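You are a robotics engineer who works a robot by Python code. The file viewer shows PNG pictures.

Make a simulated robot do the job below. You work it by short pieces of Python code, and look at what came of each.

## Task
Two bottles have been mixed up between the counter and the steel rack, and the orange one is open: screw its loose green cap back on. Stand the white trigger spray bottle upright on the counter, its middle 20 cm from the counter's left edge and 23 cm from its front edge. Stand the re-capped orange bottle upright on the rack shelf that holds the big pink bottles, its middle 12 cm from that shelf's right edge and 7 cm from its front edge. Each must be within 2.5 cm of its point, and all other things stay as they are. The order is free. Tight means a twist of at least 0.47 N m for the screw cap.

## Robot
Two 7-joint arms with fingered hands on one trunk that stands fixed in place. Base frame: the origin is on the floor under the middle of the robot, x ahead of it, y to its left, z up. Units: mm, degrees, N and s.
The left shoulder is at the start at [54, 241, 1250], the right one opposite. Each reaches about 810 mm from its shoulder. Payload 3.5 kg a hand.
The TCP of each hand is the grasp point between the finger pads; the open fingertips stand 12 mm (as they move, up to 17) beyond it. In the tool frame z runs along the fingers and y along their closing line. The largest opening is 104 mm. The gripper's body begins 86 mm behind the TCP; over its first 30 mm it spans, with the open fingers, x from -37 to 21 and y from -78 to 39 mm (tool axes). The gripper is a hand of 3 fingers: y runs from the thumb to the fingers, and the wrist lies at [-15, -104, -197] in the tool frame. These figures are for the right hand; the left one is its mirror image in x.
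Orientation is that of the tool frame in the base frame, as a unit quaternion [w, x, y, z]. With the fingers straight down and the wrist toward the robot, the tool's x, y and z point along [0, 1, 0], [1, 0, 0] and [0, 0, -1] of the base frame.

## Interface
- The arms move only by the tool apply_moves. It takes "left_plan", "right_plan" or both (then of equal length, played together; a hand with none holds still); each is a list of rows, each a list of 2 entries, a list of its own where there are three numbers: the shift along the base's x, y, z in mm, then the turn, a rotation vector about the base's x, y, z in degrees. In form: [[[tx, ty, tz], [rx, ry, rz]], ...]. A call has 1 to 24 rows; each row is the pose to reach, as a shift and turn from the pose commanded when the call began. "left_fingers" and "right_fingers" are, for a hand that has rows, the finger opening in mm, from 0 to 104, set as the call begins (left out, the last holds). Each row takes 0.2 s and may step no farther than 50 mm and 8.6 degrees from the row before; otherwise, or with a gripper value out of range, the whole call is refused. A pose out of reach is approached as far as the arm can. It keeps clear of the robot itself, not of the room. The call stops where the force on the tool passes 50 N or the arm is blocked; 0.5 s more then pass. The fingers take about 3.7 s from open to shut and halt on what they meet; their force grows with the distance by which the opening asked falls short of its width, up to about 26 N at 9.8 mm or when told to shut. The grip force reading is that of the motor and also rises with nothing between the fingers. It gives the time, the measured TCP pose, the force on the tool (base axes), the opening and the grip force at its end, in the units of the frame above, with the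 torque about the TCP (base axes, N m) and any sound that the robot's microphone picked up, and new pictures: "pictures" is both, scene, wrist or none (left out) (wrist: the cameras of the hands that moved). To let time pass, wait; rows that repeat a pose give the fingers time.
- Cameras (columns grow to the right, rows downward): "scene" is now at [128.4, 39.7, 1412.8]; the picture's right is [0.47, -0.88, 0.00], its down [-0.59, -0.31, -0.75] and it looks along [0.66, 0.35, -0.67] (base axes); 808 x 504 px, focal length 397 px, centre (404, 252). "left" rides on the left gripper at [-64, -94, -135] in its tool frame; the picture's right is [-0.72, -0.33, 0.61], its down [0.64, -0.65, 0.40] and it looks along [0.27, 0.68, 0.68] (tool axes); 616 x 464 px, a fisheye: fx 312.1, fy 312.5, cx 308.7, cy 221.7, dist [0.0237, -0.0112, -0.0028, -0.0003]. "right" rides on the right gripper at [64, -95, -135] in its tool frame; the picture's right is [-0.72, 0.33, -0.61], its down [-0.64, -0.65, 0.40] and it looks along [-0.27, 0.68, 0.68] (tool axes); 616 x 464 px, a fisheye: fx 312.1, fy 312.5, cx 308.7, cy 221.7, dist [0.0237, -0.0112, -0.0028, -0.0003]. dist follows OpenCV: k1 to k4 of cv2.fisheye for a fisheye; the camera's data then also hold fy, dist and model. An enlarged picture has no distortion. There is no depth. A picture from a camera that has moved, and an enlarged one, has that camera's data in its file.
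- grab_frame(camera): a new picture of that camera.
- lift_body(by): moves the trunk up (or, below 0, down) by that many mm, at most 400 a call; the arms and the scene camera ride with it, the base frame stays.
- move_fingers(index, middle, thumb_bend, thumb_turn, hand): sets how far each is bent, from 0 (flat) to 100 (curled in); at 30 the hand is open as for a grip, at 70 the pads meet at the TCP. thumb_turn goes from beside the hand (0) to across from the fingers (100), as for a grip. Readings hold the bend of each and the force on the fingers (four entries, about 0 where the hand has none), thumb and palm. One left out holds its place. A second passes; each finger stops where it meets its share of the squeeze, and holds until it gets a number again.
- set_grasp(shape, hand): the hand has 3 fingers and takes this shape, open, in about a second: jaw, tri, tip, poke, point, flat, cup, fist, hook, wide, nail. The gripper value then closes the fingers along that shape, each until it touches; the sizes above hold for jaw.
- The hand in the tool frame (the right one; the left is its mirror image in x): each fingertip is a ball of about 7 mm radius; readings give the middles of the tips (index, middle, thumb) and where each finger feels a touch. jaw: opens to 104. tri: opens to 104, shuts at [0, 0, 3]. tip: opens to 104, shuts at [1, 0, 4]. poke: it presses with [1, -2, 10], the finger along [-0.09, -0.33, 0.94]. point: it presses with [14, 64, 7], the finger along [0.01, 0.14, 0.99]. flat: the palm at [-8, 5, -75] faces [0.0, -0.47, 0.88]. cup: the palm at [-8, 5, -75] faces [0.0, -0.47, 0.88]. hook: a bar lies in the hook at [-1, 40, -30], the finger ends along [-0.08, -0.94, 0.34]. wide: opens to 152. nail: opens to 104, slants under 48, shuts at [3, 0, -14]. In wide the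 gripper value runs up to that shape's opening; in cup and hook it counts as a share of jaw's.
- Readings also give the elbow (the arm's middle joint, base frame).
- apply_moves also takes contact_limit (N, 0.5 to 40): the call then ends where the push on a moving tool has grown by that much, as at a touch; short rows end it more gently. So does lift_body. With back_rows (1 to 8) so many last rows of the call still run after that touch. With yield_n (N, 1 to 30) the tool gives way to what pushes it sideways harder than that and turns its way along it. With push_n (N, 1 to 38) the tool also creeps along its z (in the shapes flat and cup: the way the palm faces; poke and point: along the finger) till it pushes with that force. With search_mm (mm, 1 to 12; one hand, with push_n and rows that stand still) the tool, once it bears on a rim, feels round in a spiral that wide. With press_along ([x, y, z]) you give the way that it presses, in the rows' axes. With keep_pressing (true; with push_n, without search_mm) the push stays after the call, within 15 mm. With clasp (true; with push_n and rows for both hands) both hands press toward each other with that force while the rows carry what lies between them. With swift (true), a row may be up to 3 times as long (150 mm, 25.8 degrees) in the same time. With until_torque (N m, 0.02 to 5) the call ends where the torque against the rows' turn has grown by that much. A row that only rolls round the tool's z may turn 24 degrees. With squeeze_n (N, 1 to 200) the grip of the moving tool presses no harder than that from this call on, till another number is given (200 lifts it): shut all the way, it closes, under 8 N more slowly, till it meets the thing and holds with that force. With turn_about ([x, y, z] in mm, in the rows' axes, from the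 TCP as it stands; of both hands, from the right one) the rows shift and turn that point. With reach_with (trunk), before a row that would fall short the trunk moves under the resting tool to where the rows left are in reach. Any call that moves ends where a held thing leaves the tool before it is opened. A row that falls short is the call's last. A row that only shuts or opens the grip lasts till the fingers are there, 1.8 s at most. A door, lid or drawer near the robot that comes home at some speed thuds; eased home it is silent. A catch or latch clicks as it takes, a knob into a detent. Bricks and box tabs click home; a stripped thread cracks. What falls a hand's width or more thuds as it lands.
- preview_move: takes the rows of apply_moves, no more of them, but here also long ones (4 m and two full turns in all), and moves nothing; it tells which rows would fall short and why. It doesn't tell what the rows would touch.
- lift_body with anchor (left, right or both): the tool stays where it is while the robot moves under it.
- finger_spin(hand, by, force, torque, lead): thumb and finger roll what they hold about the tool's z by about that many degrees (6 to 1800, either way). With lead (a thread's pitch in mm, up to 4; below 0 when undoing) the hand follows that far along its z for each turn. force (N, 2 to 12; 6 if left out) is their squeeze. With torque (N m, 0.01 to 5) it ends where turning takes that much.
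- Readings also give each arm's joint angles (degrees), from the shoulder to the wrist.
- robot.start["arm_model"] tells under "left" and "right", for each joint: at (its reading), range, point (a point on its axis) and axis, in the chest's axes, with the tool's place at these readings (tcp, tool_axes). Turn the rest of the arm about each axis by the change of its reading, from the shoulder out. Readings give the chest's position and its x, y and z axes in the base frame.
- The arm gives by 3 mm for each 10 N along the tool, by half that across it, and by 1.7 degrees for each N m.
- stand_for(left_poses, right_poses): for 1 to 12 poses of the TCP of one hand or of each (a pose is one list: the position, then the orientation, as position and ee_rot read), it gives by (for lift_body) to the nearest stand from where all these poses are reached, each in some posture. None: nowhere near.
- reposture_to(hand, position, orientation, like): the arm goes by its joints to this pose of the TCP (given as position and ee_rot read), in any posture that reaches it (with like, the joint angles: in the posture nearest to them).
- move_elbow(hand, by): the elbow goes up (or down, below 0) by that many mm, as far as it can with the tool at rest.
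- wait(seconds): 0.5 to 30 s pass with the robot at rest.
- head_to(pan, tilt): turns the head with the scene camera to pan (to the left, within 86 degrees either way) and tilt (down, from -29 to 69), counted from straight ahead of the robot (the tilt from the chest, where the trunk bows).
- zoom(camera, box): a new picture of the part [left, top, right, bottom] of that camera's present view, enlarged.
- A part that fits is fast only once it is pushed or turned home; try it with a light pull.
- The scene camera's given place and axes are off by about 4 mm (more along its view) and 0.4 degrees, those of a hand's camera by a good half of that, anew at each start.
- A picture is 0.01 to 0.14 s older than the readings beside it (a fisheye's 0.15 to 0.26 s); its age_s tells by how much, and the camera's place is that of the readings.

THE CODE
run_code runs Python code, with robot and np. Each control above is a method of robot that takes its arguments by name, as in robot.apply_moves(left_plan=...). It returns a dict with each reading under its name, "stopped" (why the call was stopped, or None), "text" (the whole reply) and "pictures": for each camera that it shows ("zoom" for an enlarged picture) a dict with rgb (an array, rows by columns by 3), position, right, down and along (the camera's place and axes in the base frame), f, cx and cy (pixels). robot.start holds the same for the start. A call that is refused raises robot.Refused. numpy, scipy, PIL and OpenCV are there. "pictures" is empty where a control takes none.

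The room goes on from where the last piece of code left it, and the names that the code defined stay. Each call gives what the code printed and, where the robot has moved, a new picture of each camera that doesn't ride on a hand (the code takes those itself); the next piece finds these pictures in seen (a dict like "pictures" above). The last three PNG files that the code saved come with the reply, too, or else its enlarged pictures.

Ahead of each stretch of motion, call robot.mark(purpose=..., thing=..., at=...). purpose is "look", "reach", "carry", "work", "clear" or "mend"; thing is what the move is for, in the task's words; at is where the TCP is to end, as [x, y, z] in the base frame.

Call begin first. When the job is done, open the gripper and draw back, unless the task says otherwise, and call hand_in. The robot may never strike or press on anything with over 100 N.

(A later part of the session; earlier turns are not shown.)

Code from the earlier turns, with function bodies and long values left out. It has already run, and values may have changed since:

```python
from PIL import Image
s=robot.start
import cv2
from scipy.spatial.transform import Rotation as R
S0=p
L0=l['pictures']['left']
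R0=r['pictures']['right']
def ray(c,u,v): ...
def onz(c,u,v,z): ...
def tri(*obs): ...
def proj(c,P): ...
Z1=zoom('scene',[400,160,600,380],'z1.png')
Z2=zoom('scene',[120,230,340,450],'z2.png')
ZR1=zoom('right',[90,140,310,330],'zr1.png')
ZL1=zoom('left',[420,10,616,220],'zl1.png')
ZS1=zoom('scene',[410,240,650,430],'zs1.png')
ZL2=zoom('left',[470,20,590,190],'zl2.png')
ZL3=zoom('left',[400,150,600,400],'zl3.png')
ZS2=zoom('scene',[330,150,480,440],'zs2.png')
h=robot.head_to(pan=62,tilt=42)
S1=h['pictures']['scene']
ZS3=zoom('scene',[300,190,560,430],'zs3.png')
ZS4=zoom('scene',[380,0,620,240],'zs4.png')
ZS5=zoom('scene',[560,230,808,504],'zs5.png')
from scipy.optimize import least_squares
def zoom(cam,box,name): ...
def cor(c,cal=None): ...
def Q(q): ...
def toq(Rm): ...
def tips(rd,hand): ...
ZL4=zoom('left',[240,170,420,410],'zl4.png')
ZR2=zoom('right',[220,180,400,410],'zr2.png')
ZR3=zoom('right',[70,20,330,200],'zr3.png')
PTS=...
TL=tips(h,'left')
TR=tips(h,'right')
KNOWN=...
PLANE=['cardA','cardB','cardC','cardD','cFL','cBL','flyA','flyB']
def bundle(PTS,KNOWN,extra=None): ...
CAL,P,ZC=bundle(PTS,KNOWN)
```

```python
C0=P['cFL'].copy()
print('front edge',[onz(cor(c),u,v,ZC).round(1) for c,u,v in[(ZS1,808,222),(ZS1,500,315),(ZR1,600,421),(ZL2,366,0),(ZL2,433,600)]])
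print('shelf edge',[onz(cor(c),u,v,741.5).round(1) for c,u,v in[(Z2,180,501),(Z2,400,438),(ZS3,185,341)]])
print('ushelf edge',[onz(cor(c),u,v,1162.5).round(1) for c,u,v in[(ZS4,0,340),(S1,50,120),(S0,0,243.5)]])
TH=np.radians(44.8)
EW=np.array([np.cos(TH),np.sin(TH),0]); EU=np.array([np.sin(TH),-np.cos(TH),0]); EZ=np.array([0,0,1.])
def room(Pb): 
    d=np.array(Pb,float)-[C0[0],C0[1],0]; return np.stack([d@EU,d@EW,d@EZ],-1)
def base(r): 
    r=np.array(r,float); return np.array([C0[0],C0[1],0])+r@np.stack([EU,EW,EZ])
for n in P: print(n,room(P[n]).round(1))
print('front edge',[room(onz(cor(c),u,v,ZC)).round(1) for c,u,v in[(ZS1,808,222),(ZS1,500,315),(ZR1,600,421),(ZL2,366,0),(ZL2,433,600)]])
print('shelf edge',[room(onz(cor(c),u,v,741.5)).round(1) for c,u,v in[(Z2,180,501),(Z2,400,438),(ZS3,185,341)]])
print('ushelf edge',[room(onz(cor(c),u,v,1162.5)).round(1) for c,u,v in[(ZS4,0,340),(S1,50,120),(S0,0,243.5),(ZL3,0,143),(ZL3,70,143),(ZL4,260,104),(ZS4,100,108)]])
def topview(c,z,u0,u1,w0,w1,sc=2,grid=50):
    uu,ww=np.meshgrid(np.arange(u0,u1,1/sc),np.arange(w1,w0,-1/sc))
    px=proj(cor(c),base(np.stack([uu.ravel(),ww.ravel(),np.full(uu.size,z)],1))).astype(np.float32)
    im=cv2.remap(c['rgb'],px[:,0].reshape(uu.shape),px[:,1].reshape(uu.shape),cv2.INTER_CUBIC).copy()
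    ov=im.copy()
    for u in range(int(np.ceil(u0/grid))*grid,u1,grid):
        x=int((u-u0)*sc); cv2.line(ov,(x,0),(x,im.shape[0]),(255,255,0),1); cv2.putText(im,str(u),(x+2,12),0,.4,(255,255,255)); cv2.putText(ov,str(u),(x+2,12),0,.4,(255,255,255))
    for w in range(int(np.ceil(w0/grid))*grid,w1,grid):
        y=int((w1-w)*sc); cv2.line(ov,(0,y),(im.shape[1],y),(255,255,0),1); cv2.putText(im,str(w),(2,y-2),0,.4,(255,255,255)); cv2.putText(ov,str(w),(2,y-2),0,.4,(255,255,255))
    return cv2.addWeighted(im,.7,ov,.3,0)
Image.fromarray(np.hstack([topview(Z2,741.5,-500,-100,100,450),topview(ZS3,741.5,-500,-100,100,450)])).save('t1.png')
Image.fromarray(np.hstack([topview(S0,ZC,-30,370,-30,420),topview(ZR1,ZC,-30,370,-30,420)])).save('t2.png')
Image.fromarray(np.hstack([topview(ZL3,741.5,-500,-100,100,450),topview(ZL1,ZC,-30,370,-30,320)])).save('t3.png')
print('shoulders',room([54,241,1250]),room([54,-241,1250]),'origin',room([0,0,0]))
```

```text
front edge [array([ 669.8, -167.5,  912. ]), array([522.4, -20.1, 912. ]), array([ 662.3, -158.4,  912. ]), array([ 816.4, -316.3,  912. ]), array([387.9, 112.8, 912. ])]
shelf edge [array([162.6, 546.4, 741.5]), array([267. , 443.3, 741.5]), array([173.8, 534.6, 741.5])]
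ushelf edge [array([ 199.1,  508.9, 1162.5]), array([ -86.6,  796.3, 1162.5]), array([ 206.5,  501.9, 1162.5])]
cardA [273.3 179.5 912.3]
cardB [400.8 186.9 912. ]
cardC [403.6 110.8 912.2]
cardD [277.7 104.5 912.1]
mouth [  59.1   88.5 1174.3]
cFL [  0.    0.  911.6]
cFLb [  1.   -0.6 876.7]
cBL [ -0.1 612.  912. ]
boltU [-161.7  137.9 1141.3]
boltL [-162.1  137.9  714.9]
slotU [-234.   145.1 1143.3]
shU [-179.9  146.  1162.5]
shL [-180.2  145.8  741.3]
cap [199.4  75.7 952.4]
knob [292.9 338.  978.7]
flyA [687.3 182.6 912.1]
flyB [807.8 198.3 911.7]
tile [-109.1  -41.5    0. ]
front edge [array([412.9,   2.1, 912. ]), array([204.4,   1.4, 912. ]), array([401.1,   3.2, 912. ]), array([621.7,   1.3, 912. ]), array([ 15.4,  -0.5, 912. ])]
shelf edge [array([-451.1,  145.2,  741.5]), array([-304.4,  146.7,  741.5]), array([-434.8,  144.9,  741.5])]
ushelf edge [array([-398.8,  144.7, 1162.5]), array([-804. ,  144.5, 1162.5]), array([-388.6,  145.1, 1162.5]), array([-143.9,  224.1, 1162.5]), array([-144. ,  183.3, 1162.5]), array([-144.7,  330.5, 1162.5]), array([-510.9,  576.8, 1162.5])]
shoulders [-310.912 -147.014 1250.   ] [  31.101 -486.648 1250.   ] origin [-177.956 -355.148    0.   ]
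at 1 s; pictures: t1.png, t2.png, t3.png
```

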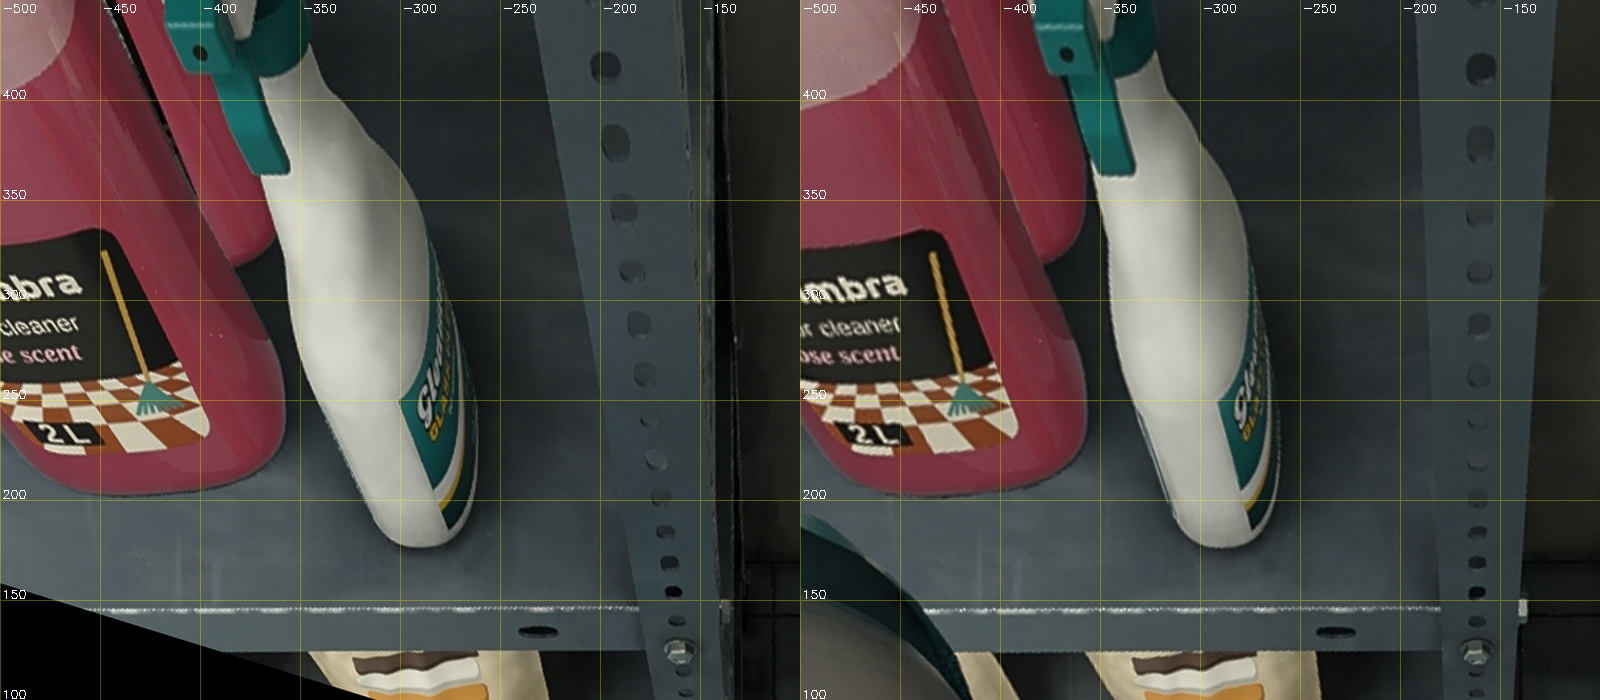

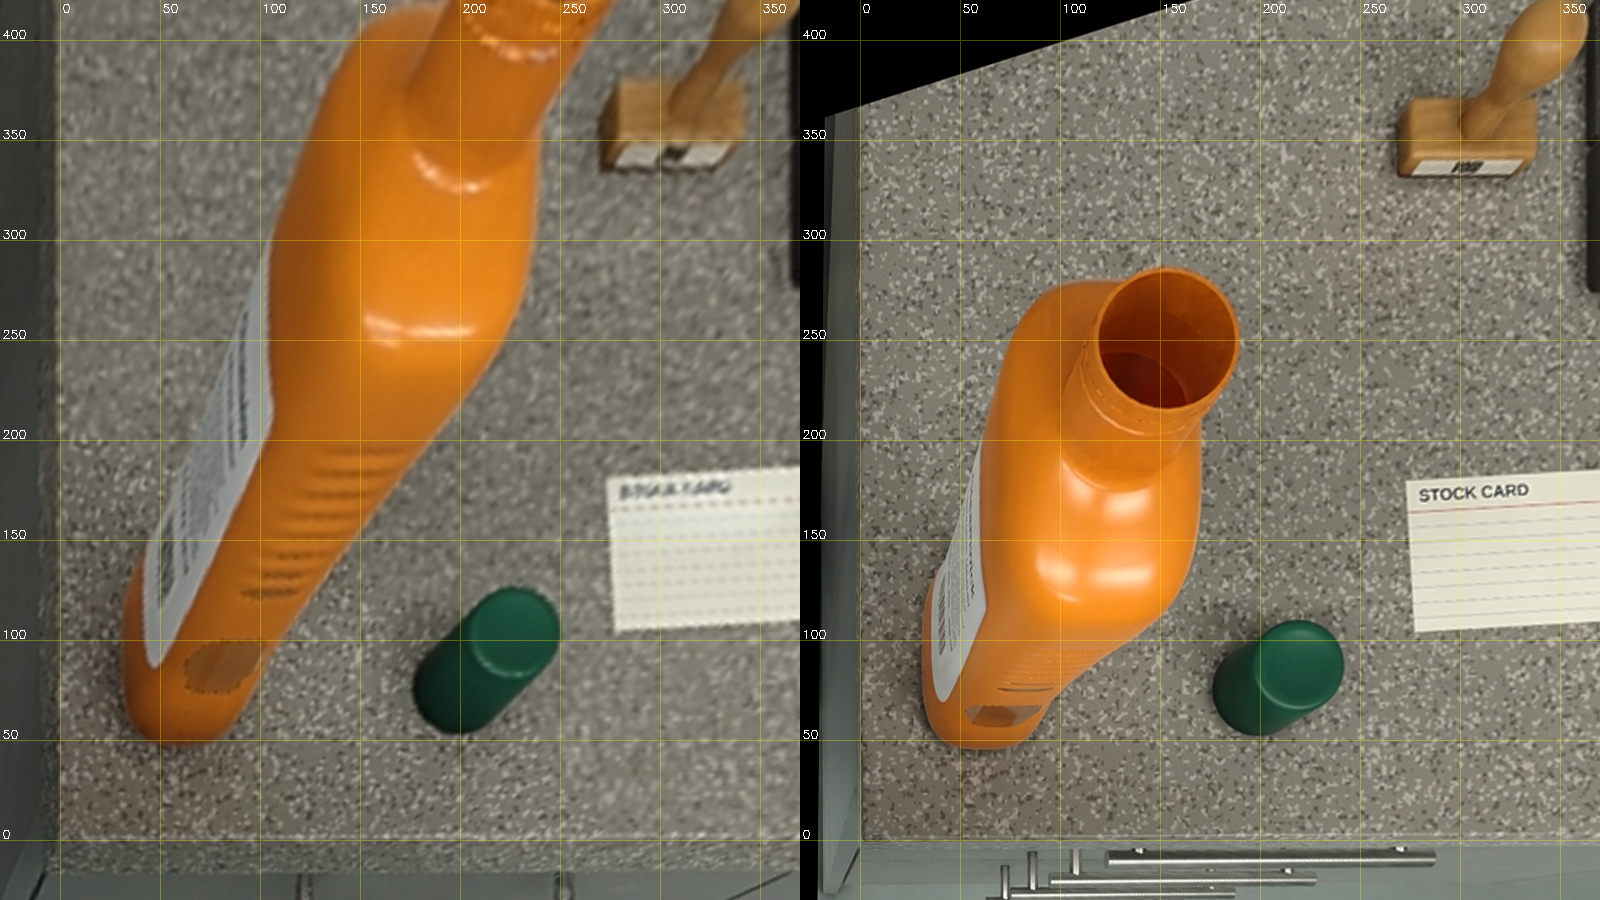

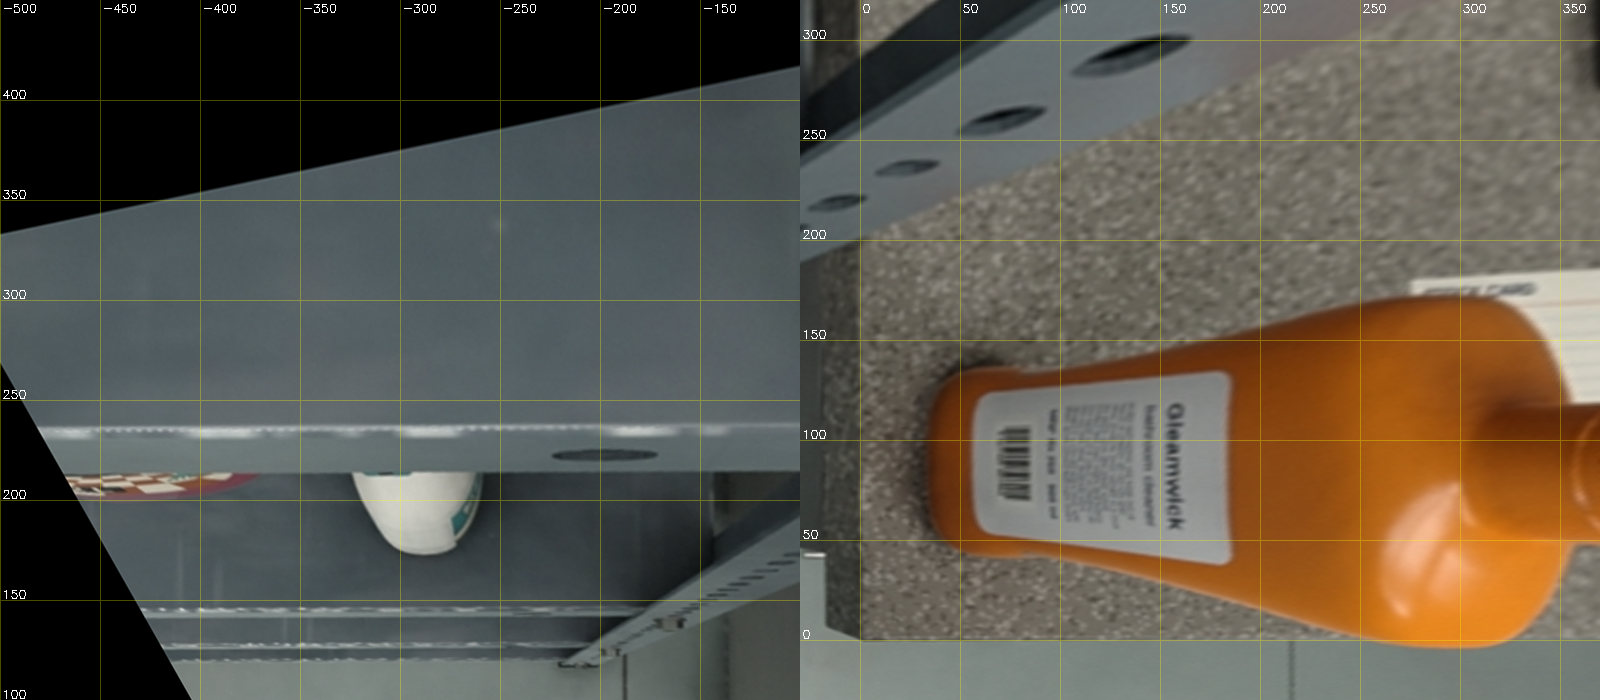

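```python
def T(*obs): 
    p,e=tri(*[(cor(c),u,v) for c,u,v in obs]); return room(p).round(1),e
print('nozzle',T((Z2,297,187),(ZS3,343.5,155.5)),'trigger tip',T((Z2,331,230),(ZS3,350,198)),'head back',T((Z2,303,82),(ZS3,374,78)),'pink cap',T((Z2,47,116),(ZS3,208,32)))
def onw(c,u,v,w):
    o,d=ray(cor(c),u,v); o=room(o); d=np.array([d@EU,d@EW,d[2]]); return o+d*(w-o[1])/d[1]
def onu(c,u,v,uu):
    o,d=ray(cor(c),u,v); o=room(o); d=np.array([d@EU,d@EW,d[2]]); return o+d*(uu-o[0])/d[0]
print('spray sil',[onw(ZS3,u,v,219).round(0) for u,v in[(384,168),(339,205),(398,207),(401,235),(326,260),(397,280),(388,322)]])
print('label top', onw(ZS3,366,290,185))
print('orange profile',[onu(ZL2,u,v,59).round(0) for u,v in[(100,350),(406,260),(126,450),(365,360),(139,500),(332,450),(183,295),(295,255),(180,228),(304,175)]])
AM=s['arm_model']
def FK(hand,q,chest=None):
    m=AM[hand]; cp,ca=chest or CH
    pts=np.array(m['point']+[m['tcp']],float); ax=np.array(m['axis'],float); Rt=np.array(m['tool_axes'],float).T
    for i in range(7):
        Ri=R.from_rotvec(ax[i]/np.linalg.norm(ax[i])*np.radians(q[i]-m['at'][i])).as_matrix()
        pts[i+1:]=(pts[i+1:]-pts[i])@Ri.T+pts[i]; ax[i+1:]=ax[i+1:]@Ri.T; Rt=Ri@Rt
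    A=np.array(ca).T
    return pts@A.T+cp, ax@A.T, A@Rt
CH=(np.array(h['chest position']),np.array(h['chest axes']))
pts,ax,Rt=FK('left',h['left_joint angles']); print(pts,room(pts))
def side(head,pitch):
    # left hand side grasp: heading (deg, base), pitch down
    a,b=np.radians([head,pitch]); z=np.array([np.cos(a)*np.cos(b),np.sin(a)*np.cos(b),-np.sin(b)]); y=np.array([-np.sin(a),np.cos(a),0]); x=np.cross(y,z)
    return R.from_matrix(np.stack([x,y,z],1))
Rl=Q(h['left_ee_rot']); pl=np.array(h['left_position'])
g=base([-289,219,830]); Rg=side(44.8,20)
pv=robot.preview_move(left_plan=[[list(base([-280,40,1200])-pl),[0,0,0]],[list(base([-289,60,900])-pl),list((Rg*Rl.inv()).as_rotvec(degrees=True))],[list(g-pl),list((Rg*Rl.inv()).as_rotvec(degrees=True))]])
print(pv)
```

```text
nozzle (array([-287.6,  167.1, 1001.2]), [0.1, 0.1]) trigger tip (array([-281.9,  164.5,  962.2]), [0.0, 0.0]) head back (array([-286.5,  242.4, 1013.3]), [0.5, 0.5]) pink cap (array([-426.4,  253.2, 1017.3]), [0.8, 0.8])
spray sil [array([-270.,  219.,  944.]), array([-308.,  219.,  890.]), array([-257.,  219.,  903.]), array([-253.,  219.,  870.]), array([-320.,  219.,  813.]), array([-254.,  219.,  809.]), array([-260.,  219.,  742.])]
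label top [-273.556  185.     829.912]
orange profile [array([  59.,  140., 1121.]), array([  59.,   38., 1121.]), array([  59.,  135., 1040.]), array([  59.,   43., 1070.]), array([ 59., 131., 989.]), array([  59.,   47., 1008.]), array([  59.,  107., 1138.]), array([  59.,   71., 1140.]), array([  59.,  107., 1172.]), array([  59.,   71., 1175.])]
[[  53.212  173.    1249.024]
 [  53.212  240.    1249.024]
 [  53.437  330.499 1248.054]
 [  73.616  541.807 1266.845]
 [ 137.324  531.218 1334.593]
 [ 255.101  453.038 1460.667]
 [ 288.156  453.002 1416.703]
 [ 359.614  437.796 1263.501]] [[-263.216 -195.488 1249.024]
 [-310.758 -148.278 1249.024]
 [-374.815  -84.349 1248.054]
 [-510.533   78.864 1266.845]
 [-458.129  116.607 1334.593]
 [-319.666  145.09  1460.667]
 [-296.348  168.52  1416.703]
 [-235.206  208.51  1263.501]]
{'stopped': None, 'text': 'left hand would fall short: row 1, 2, 3 (row 1: joint 4, 6 at its end (1 is at the shoulder); short by 45.0 mm and 0.0 degrees; another posture of the arm reaches the last pose; with reach_with the robot looks for a place from which the rows are in reach)\nleft fingertips at the last pose, as now bent (base frame): [[292.0, 528.0, 835.0], [288.0, 525.0, 818.0], [372.0, 443.0, 829.0]]', 'left hand would fall short': 'row 1, 2, 3 (row 1: joint 4, 6 at its end (1 is at the shoulder); short by 45.0 mm and 0.0 degrees; another posture of the arm reaches the last pose; with reach_with the robot looks for a place from which the rows are in reach)', 'left fingertips at the last pose, as now bent (base frame)': [[292.0, 528.0, 835.0], [288.0, 525.0, 818.0], [372.0, 443.0, 829.0]], 'pictures': {}}
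at 1 s; pictures: scene
```

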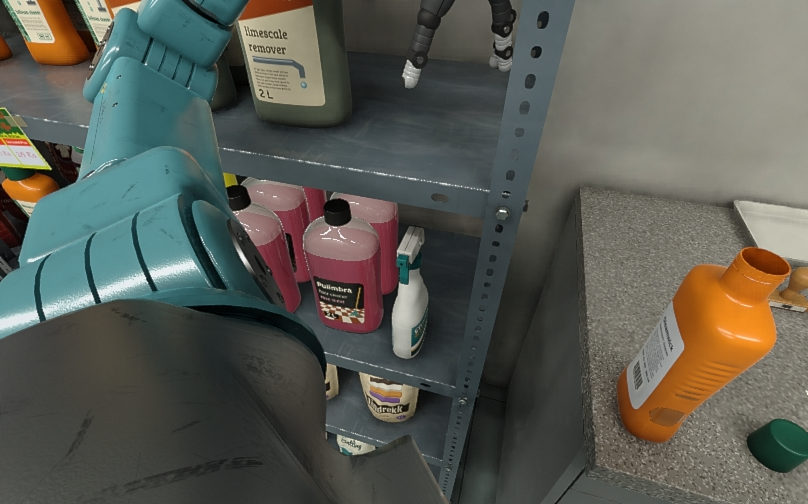

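```python
def rotm(a,t):
    K=np.array([[0,-a[2],a[1]],[a[2],0,-a[0]],[-a[1],a[0],0]]); return np.eye(3)+np.sin(t)*K+(1-np.cos(t))*K@K
MOD={k:(np.array(m['point']+[m['tcp']],float),np.array(m['axis'],float)/np.linalg.norm(m['axis'],axis=1)[:,None],R.from_matrix(np.array(m['tool_axes'],float).T).as_matrix(),np.array(m['at']),np.array(m['range'])) for k,m in AM.items()}
def FK(hand,q,chest=None):
    pts,ax,Rt,at,_=MOD[hand]; pts=pts.copy(); ax=ax.copy(); cp,ca=chest or CH
    for i in range(7):
        Ri=rotm(ax[i],np.radians(q[i]-at[i]))
        pts[i+1:]=(pts[i+1:]-pts[i])@Ri.T+pts[i]; ax[i+1:]=ax[i+1:]@Ri.T; Rt=Ri@Rt
    A=np.array(ca).T
    return pts@A.T+cp, ax@A.T, A@Rt
def IK(hand,p,Rr,q0,chest=None,it=40,bias=0.0):
    q=np.array(q0,float); rg=MOD[hand][4]; Rm=Rr.as_matrix(); L=200.
    for k in range(it):
        pts,ax,Rt=FK(hand,q,chest)
        e=np.concatenate([p-pts[7],L*R.from_matrix(Rm@Rt.T).as_rotvec()])
        if np.linalg.norm(e)<0.2 and k>0: break
        J=np.vstack([np.cross(ax,pts[7]-pts[:7]).T,L*ax.T]); W=np.ones(7)
        for _ in range(3):
            Jw=J*W; Jp=Jw.T@np.linalg.inv(Jw@Jw.T+25*np.eye(6)); dq=np.degrees(Jp@e)
            if bias and k==0:
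                x=(q-rg.mean(1))/(np.diff(rg)[:,0]/2); dq+=(np.eye(7)-Jp@Jw)@(-bias*x**3*W)
            dq*=min(1,15/max(1e-9,np.abs(dq).max()))
            bad=((q<=rg[:,0]+1e-6)&(dq<0))|((q>=rg[:,1]-1e-6)&(dq>0))
            if not bad.any(): break
            W[bad]=0
        q=np.clip(q+dq,rg[:,0],rg[:,1])
    return q,np.linalg.norm(e),pts
rng=np.random.default_rng(0)
def sols(hand,p,Rr,chest=None,n=80,show=8):
    rg=MOD[hand][4]; out=[]
    for i in range(n):
        q,e,pts=IK(hand,p,Rr,rng.uniform(rg[:,0],rg[:,1]),chest,60)
        if e<0.5: out.append((q,pts))
    for sg in(-1,1):
        o=sorted([x for x in out if np.sign(x[0][5])==sg],key=lambda x:x[1][3][2])
        for q,pts in [o[i] for i in sorted(set(np.linspace(0,len(o)-1,show).astype(int)))] if o else []:
            print('  ',q.round(0),'elbow',room(pts[3]).round(0),'wrist',room(pts[5]).round(0))
def chest(dz): return (CH[0]+[0,0,dz],CH[1])
print('rack grasp'); sols('left',base([-289,219,830]),side(44.8,20),show=5)
print('rack pre'); sols('left',base([-289,90,850]),side(44.8,20),show=5)
print('counter place'); sols('left',base([200,231,1001]),side(12,20),show=5)
print('orange'); sols('left',base([59,88,1030]),side(44.8,20),show=5)
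```

```text
rack grasp
   [-10.  -2.   8.  98. -75. -74. 172.] elbow [-345. -190.  951.] wrist [-184.   29.  883.]
   [-10.  -0.   7.  98. -74. -75. 172.] elbow [-351. -186.  951.] wrist [-184.   29.  883.]
   [ -3. -22.  30.  98. -93. -51. 169.] elbow [-253. -231.  963.] wrist [-184.   29.  883.]
   [   5.   42.  -45.   98.  -30. -114. -159.] elbow [-431.   -4. 1012.] wrist [-184.   29.  883.]
   [  70.   39. -141.   98.   39. -109. -102.] elbow [-286.  127. 1125.] wrist [-184.   29.  883.]
   [ -8. -13.  19.  98.  96.  62. -11.] elbow [-299. -217.  954.] wrist [-185.   28.  883.]
   [ -5. -19.  27.  98.  90.  54. -11.] elbow [-268. -228.  960.] wrist [-185.   28.  883.]
   [ -3.  34. -31.  98. 139. 108.  12.] elbow [-432.  -46.  991.] wrist [-185.   28.  883.]
   [  6.  43. -47.  98. 152. 114.  23.] elbow [-430.    2. 1015.] wrist [-185.   28.  883.]
   [  73.   36. -147.   98. -136.  106.   81.] elbow [-268.  128. 1132.] wrist [-185.   28.  884.]
rack pre
   [-26.   8. -17. 112. 105.  99.   0.] elbow [-426. -220.  978.] wrist [-185. -101.  903.]
   [-19.  22. -31. 112. 118. 115.   7.] elbow [-450. -145.  980.] wrist [-185. -101.  903.]
   [-29.  -8.  -5. 112.  95.  82.  -3.] elbow [-381. -282.  986.] wrist [-185. -101.  903.]
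   [-29. -15.   0. 112.  91.  75.  -3.] elbow [-355. -304.  993.] wrist [-185. -101.  903.]
   [-29. -23.   6. 112.  86.  66.  -3.] elbow [-323. -323. 1002.] wrist [-185. -101.  903.]
counter place
   [ 49. -21. -16.  46. -76. -78. 160.] elbow [ -79.  -78. 1066.] wrist [ 185.   14. 1054.]
   [ 49. -23. -11.  46. -82. -75. 160.] elbow [ -76.  -86. 1067.] wrist [ 185.   14. 1054.]
   [ 55. -11. -43.  46. -49. -89. 166.] elbow [ -90.  -34. 1075.] wrist [ 185.   14. 1054.]
   [ 60.  -6. -59.  46. -32. -94. 172.] elbow [ -92.  -11. 1091.] wrist [ 185.   14. 1054.]
   [  93.  -14. -146.   46.   60.  -85. -154.] elbow [ -46.   -6. 1212.] wrist [ 185.   14. 1054.]
   [ 49. -20. -18.  46. 106.  79. -19.] elbow [ -81.  -75. 1066.] wrist [ 185.   14. 1054.]
   [ 49. -23. -11.  46.  98.  75. -20.] elbow [ -76.  -86. 1067.] wrist [ 185.   14. 1054.]
   [ 61.  -6. -60.  46. 150.  94.  -8.] elbow [ -92.   -9. 1092.] wrist [ 185.   14. 1054.]
   [  80.   -4. -108.   46. -160.   96.   13.] elbow [ -74.   20. 1161.] wrist [ 184.   14. 1054.]
   [  93.  -14. -146.   46. -120.   85.   26.] elbow [ -46.   -6. 1213.] wrist [ 184.   14. 1054.]
orange
   [ 104.  -19. -141.   72.   97. -115. -121.] elbow [ -32.  -30. 1270.] wrist [ 164. -102. 1083.]
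   [ 104.  -19. -141.   72.   98. -115. -121.] elbow [ -32.  -31. 1270.] wrist [ 163. -102. 1083.]
   [ 105.  -20. -142.   72.   99. -114. -121.] elbow [ -31.  -35. 1273.] wrist [ 164. -102. 1083.]
   [ 106.  -22. -145.   72.  102. -111. -122.] elbow [ -28.  -43. 1278.] wrist [ 164. -102. 1083.]
   [ 107.  -23. -147.   72.  104. -110. -122.] elbow [ -26.  -49. 1282.] wrist [ 164. -102. 1083.]
   [ 104.  -19. -141.   72.  -82.  115.   59.] elbow [ -32.  -30. 1270.] wrist [ 163. -102. 1083.]
   [ 104.  -19. -141.   72.  -82.  115.   59.] elbow [ -32.  -30. 1270.] wrist [ 163. -102. 1083.]
   [ 104.  -19. -141.   72.  -82.  115.   59.] elbow [ -32.  -30. 1270.] wrist [ 163. -102. 1083.]
   [ 104.  -19. -141.   72.  -83.  115.   59.] elbow [ -32.  -30. 1270.] wrist [ 163. -103. 1083.]
   [ 107.  -23. -147.   72.  -76.  110.   58.] elbow [ -26.  -49. 1282.] wrist [ 163. -102. 1083.]
at 1 s; pictures: none, as the robot has not moved
```

```python
robot.mark(purpose="look",thing="steel rack round the left hand",at=[359.6,438.6,1264.0])
h=robot.head_to(pan=62,tilt=8)
S2=h['pictures']['scene']; S2['cam']='scene'
def draw(c,pts,sc=2,col=(255,0,0),im=None,line=True):
    if im is None: im=cv2.resize(c['rgb'],None,fx=sc,fy=sc,interpolation=cv2.INTER_CUBIC)
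    px=((proj(cor(c),pts)+.5)*sc-.5).round().astype(int)
    for a in px: cv2.circle(im,tuple(map(int,a)),2,col,-1)
    if line: cv2.polylines(im,[px.reshape(-1,1,2).astype(np.int32)],False,col,1)
    return im
pts,ax,Rt=FK('left',h['left_joint angles'])
Image.fromarray(draw(S2,pts[3:])).save('s2.png')
print([(p-S2['position'])@S2['along'] for p in pts])
```

```text
[np.float64(88.58783199999999), np.float64(147.11233199999998), np.float64(226.40451617679688), np.float64(417.7562378118618), np.float64(428.71568200528736), np.float64(397.6704207811372), np.float64(419.2084013414512), np.float64(460.70358453786594)]
at 3 s; pictures: scene, s2.png
```

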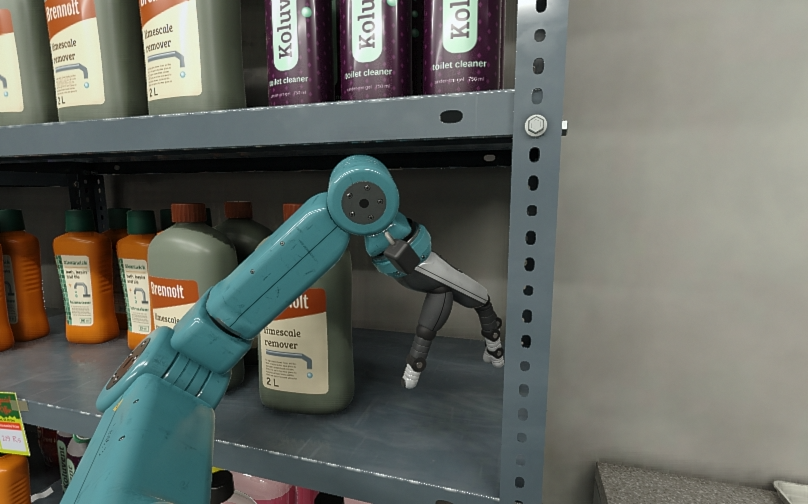

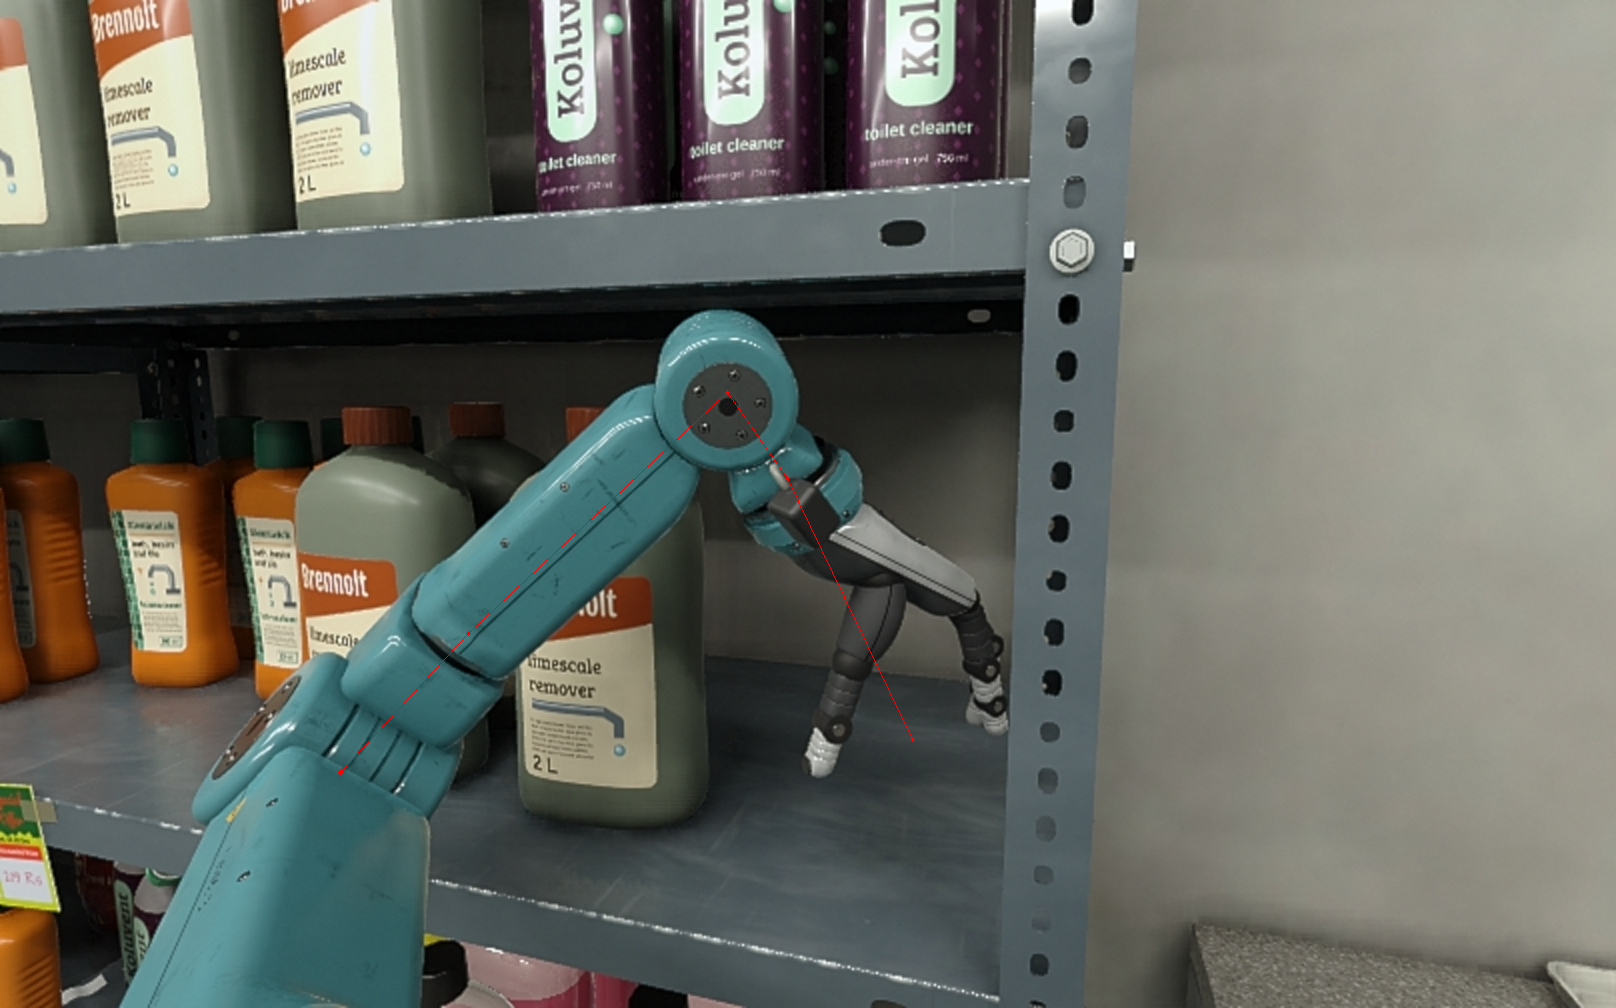

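```python
print('limescale',[room(onz(cor(S1),u/2,v/2,1162.5)).round(0) for u,v in[(520,240),(600,253),(680,252),(703,225)]], onw(S2,290,205,290), onw(S2,500,135,145), 'tag',onw(S1,50,168,143))
BOX={'post':([-181,138,0],[-140,185,2000]),'sh0':([-1200,143,380],[-144,600,425]),'sh1':([-1200,143,701],[-144,600,741]),'sh2':([-1200,143,1122],[-144,600,1162]),'sh3':([-1200,143,1535],[-144,600,1583]),
 'goods2':([-1200,240,1162],[-360,600,1460]),'pink':([-1200,203,741],[-385,600,1020]),'pink2':([-400,222,741],[-358,600,990]),
 'counter':([0,-3,0],[1500,612,912]),'orange_lo':([31,44,912],[87,133,1050]),'orange_up':([31,39,1050],[87,139,1135]),'orange_neck':([41,70,1135],[77,107,1176]),
 'cap':([177,54,912],[221,98,953]),'stamp':([265,320,912],[330,365,992]),
 'spray':([-318,174,741],[-256,262,900]),'sprayhead':([-303,160,900],[-270,250,1015])}
HS=np.array([[15,-104,-197,46],[15,-70,-153,36],[10,-45,-120,38],[8,-15,-100,30],[5,20,-85,27],[3,45,-68,25],[3,58,-35,17],[3,59,0,14],[0,-25,-80,22],[0,-42,-50,15],[0,-54,-22,12],[0,-60,0,9],[-64,-98,-140,20]],float)
SN=['ua1','ua2','elbow','fa0','fa1','fa2','fa3','fa4','wrist','j7','flange','palm1','palm2','knuckle','fing1','fing2','th0','th1','th2','th3','cam']
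def spheres(hand,q,ch=None):
    pts,ax,Rt=FK(hand,q,ch); H=HS.copy()
    if hand=='right': H[:,0]*=-1
    a=[pts[1]+(pts[3]-pts[1])*t for t in(.5,.75,1)]+[pts[3]+(pts[4]-pts[3])*.5]+[pts[4]+(pts[5]-pts[4])*t for t in(0,.25,.5,.75)]
    return np.vstack([a,pts[7]+H[:,:3]@Rt.T]),np.concatenate([[55,55,60,52,42,35,35,35],H[:,3]]),pts,Rt
def boxd(c,r,names):
    c=room(c); lo=np.array([BOX[n][0] for n in names]); hi=np.array([BOX[n][1] for n in names])
    d=np.maximum(lo[None]-c[:,None],c[:,None]-hi[None]); return np.linalg.norm(np.maximum(d,0),axis=2)+np.minimum(d.max(2),0)-r[:,None]
def clear(hand,q,names,ch=None,sel=slice(None)):
    c,r,_,_=spheres(hand,q,ch); D=boxd(c[sel],r[sel],names); i,j=np.unravel_index(D.argmin(),D.shape); return round(float(D[i,j])),SN[sel][i],names[j]
OR=['orange_lo','orange_up','orange_neck']
def swivels(hand,p,Rr,q0,ch,angs):
    # postures for elbow angles counted from straight down toward the outside
    q,e,pts=IK(hand,p,Rr,q0,ch,80)
    if e>1: return None
    sh,wr=pts[1],pts[5]; a=(wr-sh)/np.linalg.norm(wr-sh); c=sh+a*((pts[3]-sh)@a); rr=np.linalg.norm(pts[3]-c)
    dn=-EZ+a*a[2]; dn/=np.linalg.norm(dn); ou=np.cross(a,dn)*(1 if hand=='left' else -1); out=[]
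    for an in np.radians(angs):
        el=c+rr*(np.cos(an)*dn+np.sin(an)*ou)
        def f(q):
            P_,_,Rt=FK(hand,q,ch); return np.concatenate([P_[7]-p,200*R.from_matrix(Rr.as_matrix()@Rt.T).as_rotvec(),.1*(P_[3]-el)])
        q=least_squares(f,q,max_nfev=30).x; out.append(q)
    return out
for hh,ph in[(95,17),(115,17),(115,28),(190,15)]:
  for dz in(0,-80):
    for hd in(0,6,12,18,24):
        qs=swivels('left',base([200,231,912+hh]),side(hd,ph),[49,-20,-18,46,106,79,-19],chest(dz),[0,20,45,90])
        if qs: print(hh,ph,dz,hd,'q4',qs[0][3].round(),'q2',[int(q[1]) for q in qs],[clear('left',q,OR,chest(dz))[0] for q in qs])
```

```text
limescale [array([-518.,  232., 1162.]), array([-454.,  230., 1162.]), array([-401.,  248., 1162.]), array([-403.,  295., 1162.])] [-495.023  290.    1446.431] [-190.459  145.    1513.145] tag [-870.734  143.    1074.295]
95 17 0 0 q4 66.0 q2 [-14, -5, 3, 8] [2, -7, -20, -41]
95 17 0 6 q4 57.0 q2 [-16, -8, 0, 2] [14, 5, -14, -33]
95 17 0 12 q4 46.0 q2 [-19, -12, -6, -3] [22, 8, -6, -26]
95 17 0 18 q4 29.0 q2 [-22, -18, -14, -12] [27, 19, 8, -10]
95 17 -80 0 q4 76.0 q2 [-15, -5, 5, 12] [5, -5, -23, -48]
95 17 -80 6 q4 68.0 q2 [-17, -8, 1, 7] [18, 5, -18, -39]
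95 17 -80 12 q4 59.0 q2 [-20, -11, -3, 1] [26, 9, -12, -41]
95 17 -80 18 q4 48.0 q2 [-22, -15, -8, -4] [31, 18, -7, -33]
95 17 -80 24 q4 29.0 q2 [-25, -20, -16, -13] [32, 19, 3, -13]
115 17 0 0 q4 69.0 q2 [-14, -4, 4, 9] [1, -9, -23, -43]
115 17 0 6 q4 61.0 q2 [-16, -8, 0, 4] [14, 3, -16, -33]
115 17 0 12 q4 51.0 q2 [-19, -12, -5, -1] [21, 7, -9, -31]
115 17 0 18 q4 36.0 q2 [-22, -17, -12, -9] [27, 17, 1, -21]
115 17 -80 0 q4 77.0 q2 [-15, -5, 5, 12] [0, -10, -25, -49]
115 17 -80 6 q4 70.0 q2 [-18, -8, 1, 7] [15, 3, -21, -40]
115 17 -80 12 q4 61.0 q2 [-20, -11, -3, 2] [22, 5, -16, -43]
115 17 -80 18 q4 50.0 q2 [-22, -15, -8, -3] [28, 14, -14, -33]
115 17 -80 24 q4 34.0 q2 [-25, -20, -15, -11] [31, 17, -2, -20]
115 28 0 0 q4 69.0 q2 [-15, -5, 3, 9] [-3, -12, -31, -42]
115 28 0 6 q4 61.0 q2 [-17, -8, 0, 4] [11, -6, -25, -41]
115 28 0 12 q4 52.0 q2 [-19, -12, -5, 0] [14, -1, -18, -31]
115 28 0 18 q4 38.0 q2 [-22, -16, -11, -8] [23, 10, -10, -23]
115 28 -80 0 q4 75.0 q2 [-17, -6, 4, 12] [-2, -15, -36, -55]
115 28 -80 6 q4 68.0 q2 [-19, -9, 0, 7] [8, -10, -34, -45]
115 28 -80 12 q4 60.0 q2 [-21, -12, -3, 2] [14, -2, -26, -48]
115 28 -80 18 q4 48.0 q2 [-23, -16, -8, -3] [24, 4, -24, -36]
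115 28 -80 24 q4 31.0 q2 [-25, -20, -15, -12] [23, 10, -7, -23]
190 15 0 0 q4 77.0 q2 [-15, -5, 5, 12] [1, -9, -28, -21]
190 15 0 6 q4 69.0 q2 [-17, -8, 1, 7] [15, 0, -22, -15]
190 15 0 12 q4 61.0 q2 [-20, -11, -3, 2] [21, 5, -17, -14]
190 15 0 18 q4 49.0 q2 [-22, -15, -8, -3] [29, 14, -13, -6]
190 15 0 24 q4 32.0 q2 [-25, -20, -15, -12] [32, 19, 1, 4]
190 15 -80 0 q4 81.0 q2 [-17, -6, 5, 14] [1, -10, -32, -27]
190 15 -80 6 q4 74.0 q2 [-20, -9, 1, 9] [15, -4, -32, -27]
190 15 -80 12 q4 65.0 q2 [-22, -12, -3, 4] [21, 3, -24, -26]
190 15 -80 18 q4 55.0 q2 [-24, -16, -7, -1] [30, 7, -24, -25]
190 15 -80 24 q4 41.0 q2 [-26, -19, -13, -8] [31, 13, -11, -25]
at 3 s; pictures: none, as the robot has not moved
```

```python
import time
def sideR(head,pitch):
    a,b=np.radians([head,pitch]); z=np.array([np.cos(a)*np.cos(b),np.sin(a)*np.cos(b),-np.sin(b)]); y=np.array([np.sin(a),-np.cos(a),0]); x=np.cross(y,z)
    return R.from_matrix(np.stack([x,y,z],1))
def pose(p,Rr): return [float(x) for x in p]+toq(Rr)
BOX['goods2']=([-1200,225,1162],[-392,600,1455]); BOX['sh3']=([-1200,143,1510],[-144,600,1560])
for nm,hand,p_,R_ in [('L handover','left',base([-66,27,1060]),side(-45,12)),('L handover2','left',base([-70,20,1060]),side(-30,12)),('R handover','right',base([-66,27,1220]),sideR(135,38)),('R handover2','right',base([-70,20,1220]),sideR(150,38)),
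   ('R place','right',base([200,231,1167]),sideR(66,38)),('L orange pre','left',base([-10,88,1035]),side(-45,12)),('L orange','left',base([59,88,1020]),side(-45,12)),('L rack','left',base([-264,215,850]),side(35,12))]:
    print(nm,robot.stand_for(**{hand+'_poses':[pose(p_,R_)]})['text']); sols(hand,p_,R_,n=40,show=3)
```

```text
L handover by: 100.0
L handover2 by: 100.0
R handover by: 0.0
   [ 56. -23. -27.  98.  53. -98.  46.] elbow [  99. -234. 1098.] wrist [  99.  -77. 1329.]
   [103.  12. -84.  98. 104. -36.  58.] elbow [ 264. -300. 1292.] wrist [  99.  -77. 1330.]
   [109.  12. -90.  98. 112. -31.  55.] elbow [ 262. -304. 1319.] wrist [  99.  -77. 1330.]
   [  56.  -23.  -27.   98. -127.   98. -134.] elbow [  99. -234. 1098.] wrist [  99.  -77. 1330.]
   [  96.   10.  -75.   98.  -84.   44. -120.] elbow [ 262. -293. 1258.] wrist [  99.  -77. 1330.]
   [ 147.   -4. -134.   98.   63.   28.  134.] elbow [ 143. -314. 1471.] wrist [  99.  -77. 1330.]
R handover2 by: 0.0
   [ 62. -23. -25.  86.  66. -99.  33.] elbow [ 110. -224. 1121.] wrist [ 116.  -38. 1329.]
   [ 73.  -8. -44.  86.  87. -79.  38.] elbow [ 187. -245. 1156.] wrist [ 116.  -38. 1330.]
   [ 146.  -13. -143.   86. -120.  -51.  -46.] elbow [ 113. -286. 1459.] wrist [ 116.  -38. 1330.]
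   [  62.  -23.  -25.   86. -114.   99. -147.] elbow [ 110. -224. 1121.] wrist [ 116.  -38. 1330.]
   [  78.   -3.  -51.   86.  -86.   72. -142.] elbow [ 209. -253. 1177.] wrist [ 116.  -38. 1330.]
   [ 124.    4. -112.   86.    1.   35.  172.] elbow [ 218. -292. 1386.] wrist [ 116.  -38. 1330.]
R place by: -100.0
   [ 71. -23. -23.  54.  -1. -61.  80.] elbow [ 123. -212. 1161.] wrist [ 162.   40. 1277.]
   [ 72. -21. -28.  54.   2. -61.  82.] elbow [ 131. -215. 1163.] wrist [ 162.   40. 1277.]
   [ 77. -15. -42.  54.  13. -60.  92.] elbow [ 158. -222. 1177.] wrist [ 162.   40. 1277.]
   [  78.  -14.  -45.   54. -164.   60.  -86.] elbow [ 165. -224. 1182.] wrist [ 162.   40. 1277.]
   [  81.  -11.  -52.   54. -159.   58.  -82.] elbow [ 175. -227. 1192.] wrist [ 162.   40. 1276.]
   [ 124.  -19. -147.   54.  -88.   18.  -41.] elbow [ 134. -226. 1361.] wrist [ 162.   40. 1276.]
L orange pre by: 0.0
   [-17. -10.  10. 140.  28. -42.  51.] elbow [-336. -245.  963.] wrist [-206.  -17. 1061.]
   [-14.  39. -16. 140. -25. -40. 135.] elbow [-478.  -59. 1013.] wrist [-206.  -17. 1061.]
   [  97.   56. -147.  140.  -39.  -86. -155.] elbow [-354.  151. 1229.] wrist [-206.  -17. 1061.]
   [ -18.    2.    4.  140. -163.   37. -110.] elbow [-386. -207.  961.] wrist [-206.  -17. 1061.]
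   [ -5.  54. -31. 140. 144.  50. -22.] elbow [-484.   13. 1060.] wrist [-206.  -17. 1061.]
   [  96.   56. -146.  140.  141.   86.   25.] elbow [-356.  151. 1228.] wrist [-206.  -17. 1061.]
L orange by: 0.0
   [ -6.  14. -15. 130. -14. -38. 107.] elbow [-380. -122.  955.] wrist [-137.  -17. 1046.]
   [  67.   54. -107.  130.  -34.  -76. -172.] elbow [-349.  135. 1147.] wrist [-137.  -17. 1046.]
   [ 100.   36. -147.  130.  -25.  -91. -145.] elbow [-247.  148. 1243.] wrist [-137.  -17. 1046.]
   [  -9.  -20.    4.  130. -160.   40. -134.] elbow [-270. -250.  966.] wrist [-137.  -17. 1046.]
   [ 10.  41. -40. 130. 147.  51. -31.] elbow [-413.   11. 1012.] wrist [-137.  -17. 1046.]
   [  71.   53. -112.  130.  146.   77.   11.] elbow [-342.  138. 1156.] wrist [-137.  -17. 1046.]
L rack by: 0.0
   [   8.   46.  -56.   99.  -36. -114. -153.] elbow [-433.   11. 1022.] wrist [-194.    4.  876.]
   [   8.   46.  -56.   99.  -36. -114. -153.] elbow [-433.   12. 1023.] wrist [-194.    4.  876.]
   [  71.   35. -147.   99.   34. -115.  -96.] elbow [-267.  122. 1119.] wrist [-194.    4.  876.]
   [-13. -10.  14.  99.  90.  56.  -0.] elbow [-328. -228.  957.] wrist [-195.    4.  876.]
   [ -9. -21.  26.  99.  78.  43.   1.] elbow [-275. -249.  965.] wrist [-195.    4.  876.]
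   [  71.   35. -147.   99. -146.  115.   84.] elbow [-267.  122. 1120.] wrist [-194.    4.  876.]
at 3 s; pictures: scene
```

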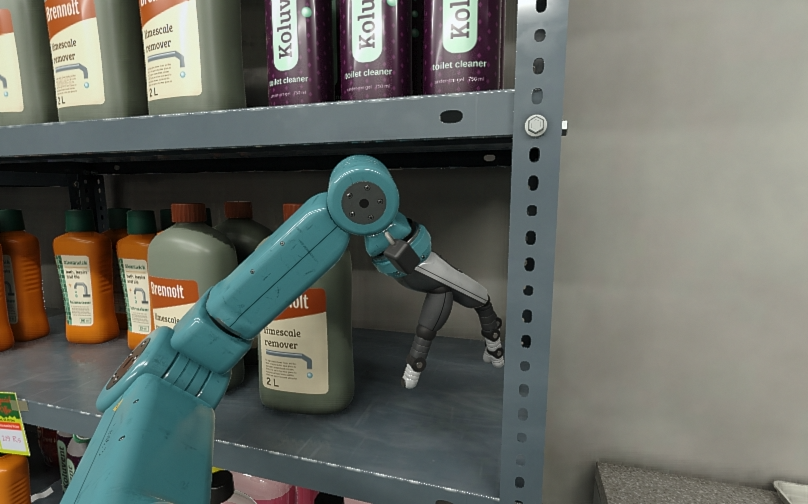

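```python
from scipy.sparse import lil_matrix
def down(yh):
    a=np.radians(yh); y=np.array([np.cos(a),np.sin(a),0]); z=-EZ; return R.from_matrix(np.stack([np.cross(y,z),y,z],1))
CMD={k:(np.array(h[k+'_position']),Q(h[k+'_ee_rot'])) for k in('left','right')}
def rows(hand,poses):
    p0,R0_=CMD[hand]; return [[[float(x) for x in p_-p0],[float(x) for x in (R_*R0_.inv()).as_rotvec(degrees=True)]] for p_,R_ in poses]
def prev(**k): 
    t=robot.preview_move(**{hd+'_plan':rows(hd,ps) for hd,ps in k.items()})['text']; return '\n'.join(x for x in t.split('\n') if 'fingertips' not in x)
for pit,hd in[(38,66),(30,66),(30,58),(45,66)]:
    seq=[(base([-40,-15,1200]),sideR(135,pit)),(base([-75,-10,1120]),sideR(135,pit)),(base([-60,-25,1220]),sideR(130,pit)),(base([60,-50,1230]),sideR(110,pit)),(base([180,30,1230]),sideR(85,pit)),(base([200,231,1200]),sideR(hd,pit)),(base([200,231,1167]),sideR(hd,pit)),
     (base([190,130,1230]),sideR(75,50)),(base([199,76,1020]),down(0)),(base([199,76,938]),down(0)),(base([180,60,1220]),down(40)),(base([59,88,1220]),down(95)),(base([59,88,1170]),down(95)),(base([59,88,1170]),down(35)),(base([59,88,1170]),down(-25))]
    print(pit,hd,prev(right=seq))
def plan_q(hand,q0,q1,names,N=12,margin=45,init=None,wj=1.5,ch=None):
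    rg=MOD[hand][4]
    m0=np.minimum(boxd(*spheres(hand,q0,ch)[:2],names),margin); m1=np.minimum(boxd(*spheres(hand,q1,ch)[:2],names),margin)
    def feat(q,i):
        c,r,pts,Rt=spheres(hand,q,ch); t=i/N
        m=np.minimum(np.minimum(m0+t*150,m1+(1-t)*150),margin)
        pen=np.maximum(m-boxd(c,r,names),0).max(1)
        tor=np.maximum(170+r[2:]-np.hypot(c[2:,0]-10,c[2:,1]),0)
        lim=np.maximum(np.abs(q-rg.mean(1))-(np.diff(rg)[:,0]/2-12),0)
        return np.concatenate([pts[7],150*Rt.ravel(),wj*q]),np.concatenate([5*pen,3*tor,10*lim])
    cache={}
    def res(X):
        Qs=np.vstack([q0,X.reshape(-1,7),q1]); F=[]
        for i,q in enumerate(Qs):
            k=(i,q.tobytes())
            if k not in cache: cache[k]=feat(q,i)
            F.append(cache[k])
        A=np.array([f[0] for f in F]); return np.concatenate([np.diff(A,axis=0).ravel(),1.5*np.diff(A,2,axis=0).ravel()]+[f[1] for f in F])
    X0=(np.linspace(q0,q1,N+1) if init is None else init)[1:-1].ravel()
    so=least_squares(res,X0,max_nfev=40,diff_step=None,x_scale=5.)
    return np.vstack([q0,so.x.reshape(-1,7),q1])
RACK=['post','sh1','sh2','sh3','goods2','pink','pink2']
q0=np.array(h['left_joint angles'])
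Rg=side(41,12); pre=base([-293,115,852])
q1=swivels('left',pre,Rg,[-26,0,-10,112,100,90,0],CH,[0])[0]; print(q1)
t0=time.time(); QP=plan_q('left',q0,q1,RACK+OR+['counter','spray','sprayhead']); print(time.time()-t0)
for q in QP:
    pts,_,Rt=FK('left',q); print(q.round(0),'tcp',room(pts[7]).round(0),'elb',room(pts[3]).round(0),clear('left',q,RACK+OR+['counter','spray','sprayhead']))
```

```text
38 66 right hand would fall short: row 12, 13, 14 (row 12: joint 7 at its end (1 is at the shoulder); short by 83.0 mm and 37.0 degrees; another posture of the arm reaches the last pose; with reach_with the robot looks for a place from which the rows are in reach)
30 66 right hand would fall short: row 12, 13, 14 (row 12: joint 7 at its end (1 is at the shoulder); short by 80.0 mm and 36.0 degrees; another posture of the arm reaches the last pose; with reach_with the robot looks for a place from which the rows are in reach)
30 58 right hand would fall short: row 12, 13, 14 (row 12: joint 7 at its end (1 is at the shoulder); short by 85.0 mm and 37.0 degrees; another posture of the arm reaches the last pose; with reach_with the robot looks for a place from which the rows are in reach)
45 66 right hand would fall short: row 12, 13, 14 (row 12: joint 7 at its end (1 is at the shoulder); short by 85.0 mm and 37.0 degrees; another posture of the arm reaches the last pose; with reach_with the robot looks for a place from which the rows are in reach)
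[-25.847   8.497 -13.688 107.126 100.456  91.964   8.414]
0.776897668838501
[ 19.  89.  33. 115.  94. -99.  25.] tcp [-235.  209. 1264.] elb [-511.   79. 1267.] (4, 'wrist', 'sh3')
[ -3.  85.  53. 113.  90. -73.  21.] tcp [-178.  257. 1304.] elb [-513.   77. 1245.] (25, 'wrist', 'sh3')
[-25.  82.  63. 114.  90. -38.  23.] tcp [-124.  274. 1333.] elb [-524.   66. 1228.] (25, 'fa4', 'goods2')
[-37.  80.  63. 116.  94.  -9.  31.] tcp [-103.  272. 1350.] elb [-530.   58. 1221.] (24, 'fa4', 'goods2')
[-30.  78.  50. 116.  96.   1.  45.] tcp [ -99.  269. 1345.] elb [-529.   58. 1206.] (25, 'fa0', 'sh2')
[ 12.  30.  25. 117.  81. -25.  43.] tcp [ -77.  265. 1266.] elb [-385.    4.  998.] (-50, 'fa4', 'sh2')
[  8.  53.  -8. 102.  99.   3.  58.] tcp [ -28.  303. 1112.] elb [-453.   46. 1065.] (-27, 'cam', 'sh2')
[-11.  55. -11. 110. 114.  36.  57.] tcp [-114.  292. 1039.] elb [-499.    7. 1069.] (-10, 'wrist', 'sprayhead')
[-11.  48. -11. 110. 114.  48.  55.] tcp [-149.  302. 1038.] elb [-488.  -14. 1043.] (-2, 'flange', 'post')
[-10.  44. -10. 107. 111.  50.  50.] tcp [-159.  310. 1026.] elb [-477.  -25. 1028.] (2, 'flange', 'post')
[-12.  38. -10. 106. 110.  55.  40.] tcp [-174.  293.  979.] elb [-471.  -53. 1010.] (2, 'palm2', 'sprayhead')
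[-34.  24. -11. 116. 103.  77.  26.] tcp [-289.  164.  910.] elb [-502. -174. 1015.] (9, 'fing2', 'spray')
[-26.   8. -14. 107. 100.  92.   8.] tcp [-293.  115.  852.] elb [-430. -215.  979.] (50, 'th3', 'post')
at 3 s; pictures: scene
```

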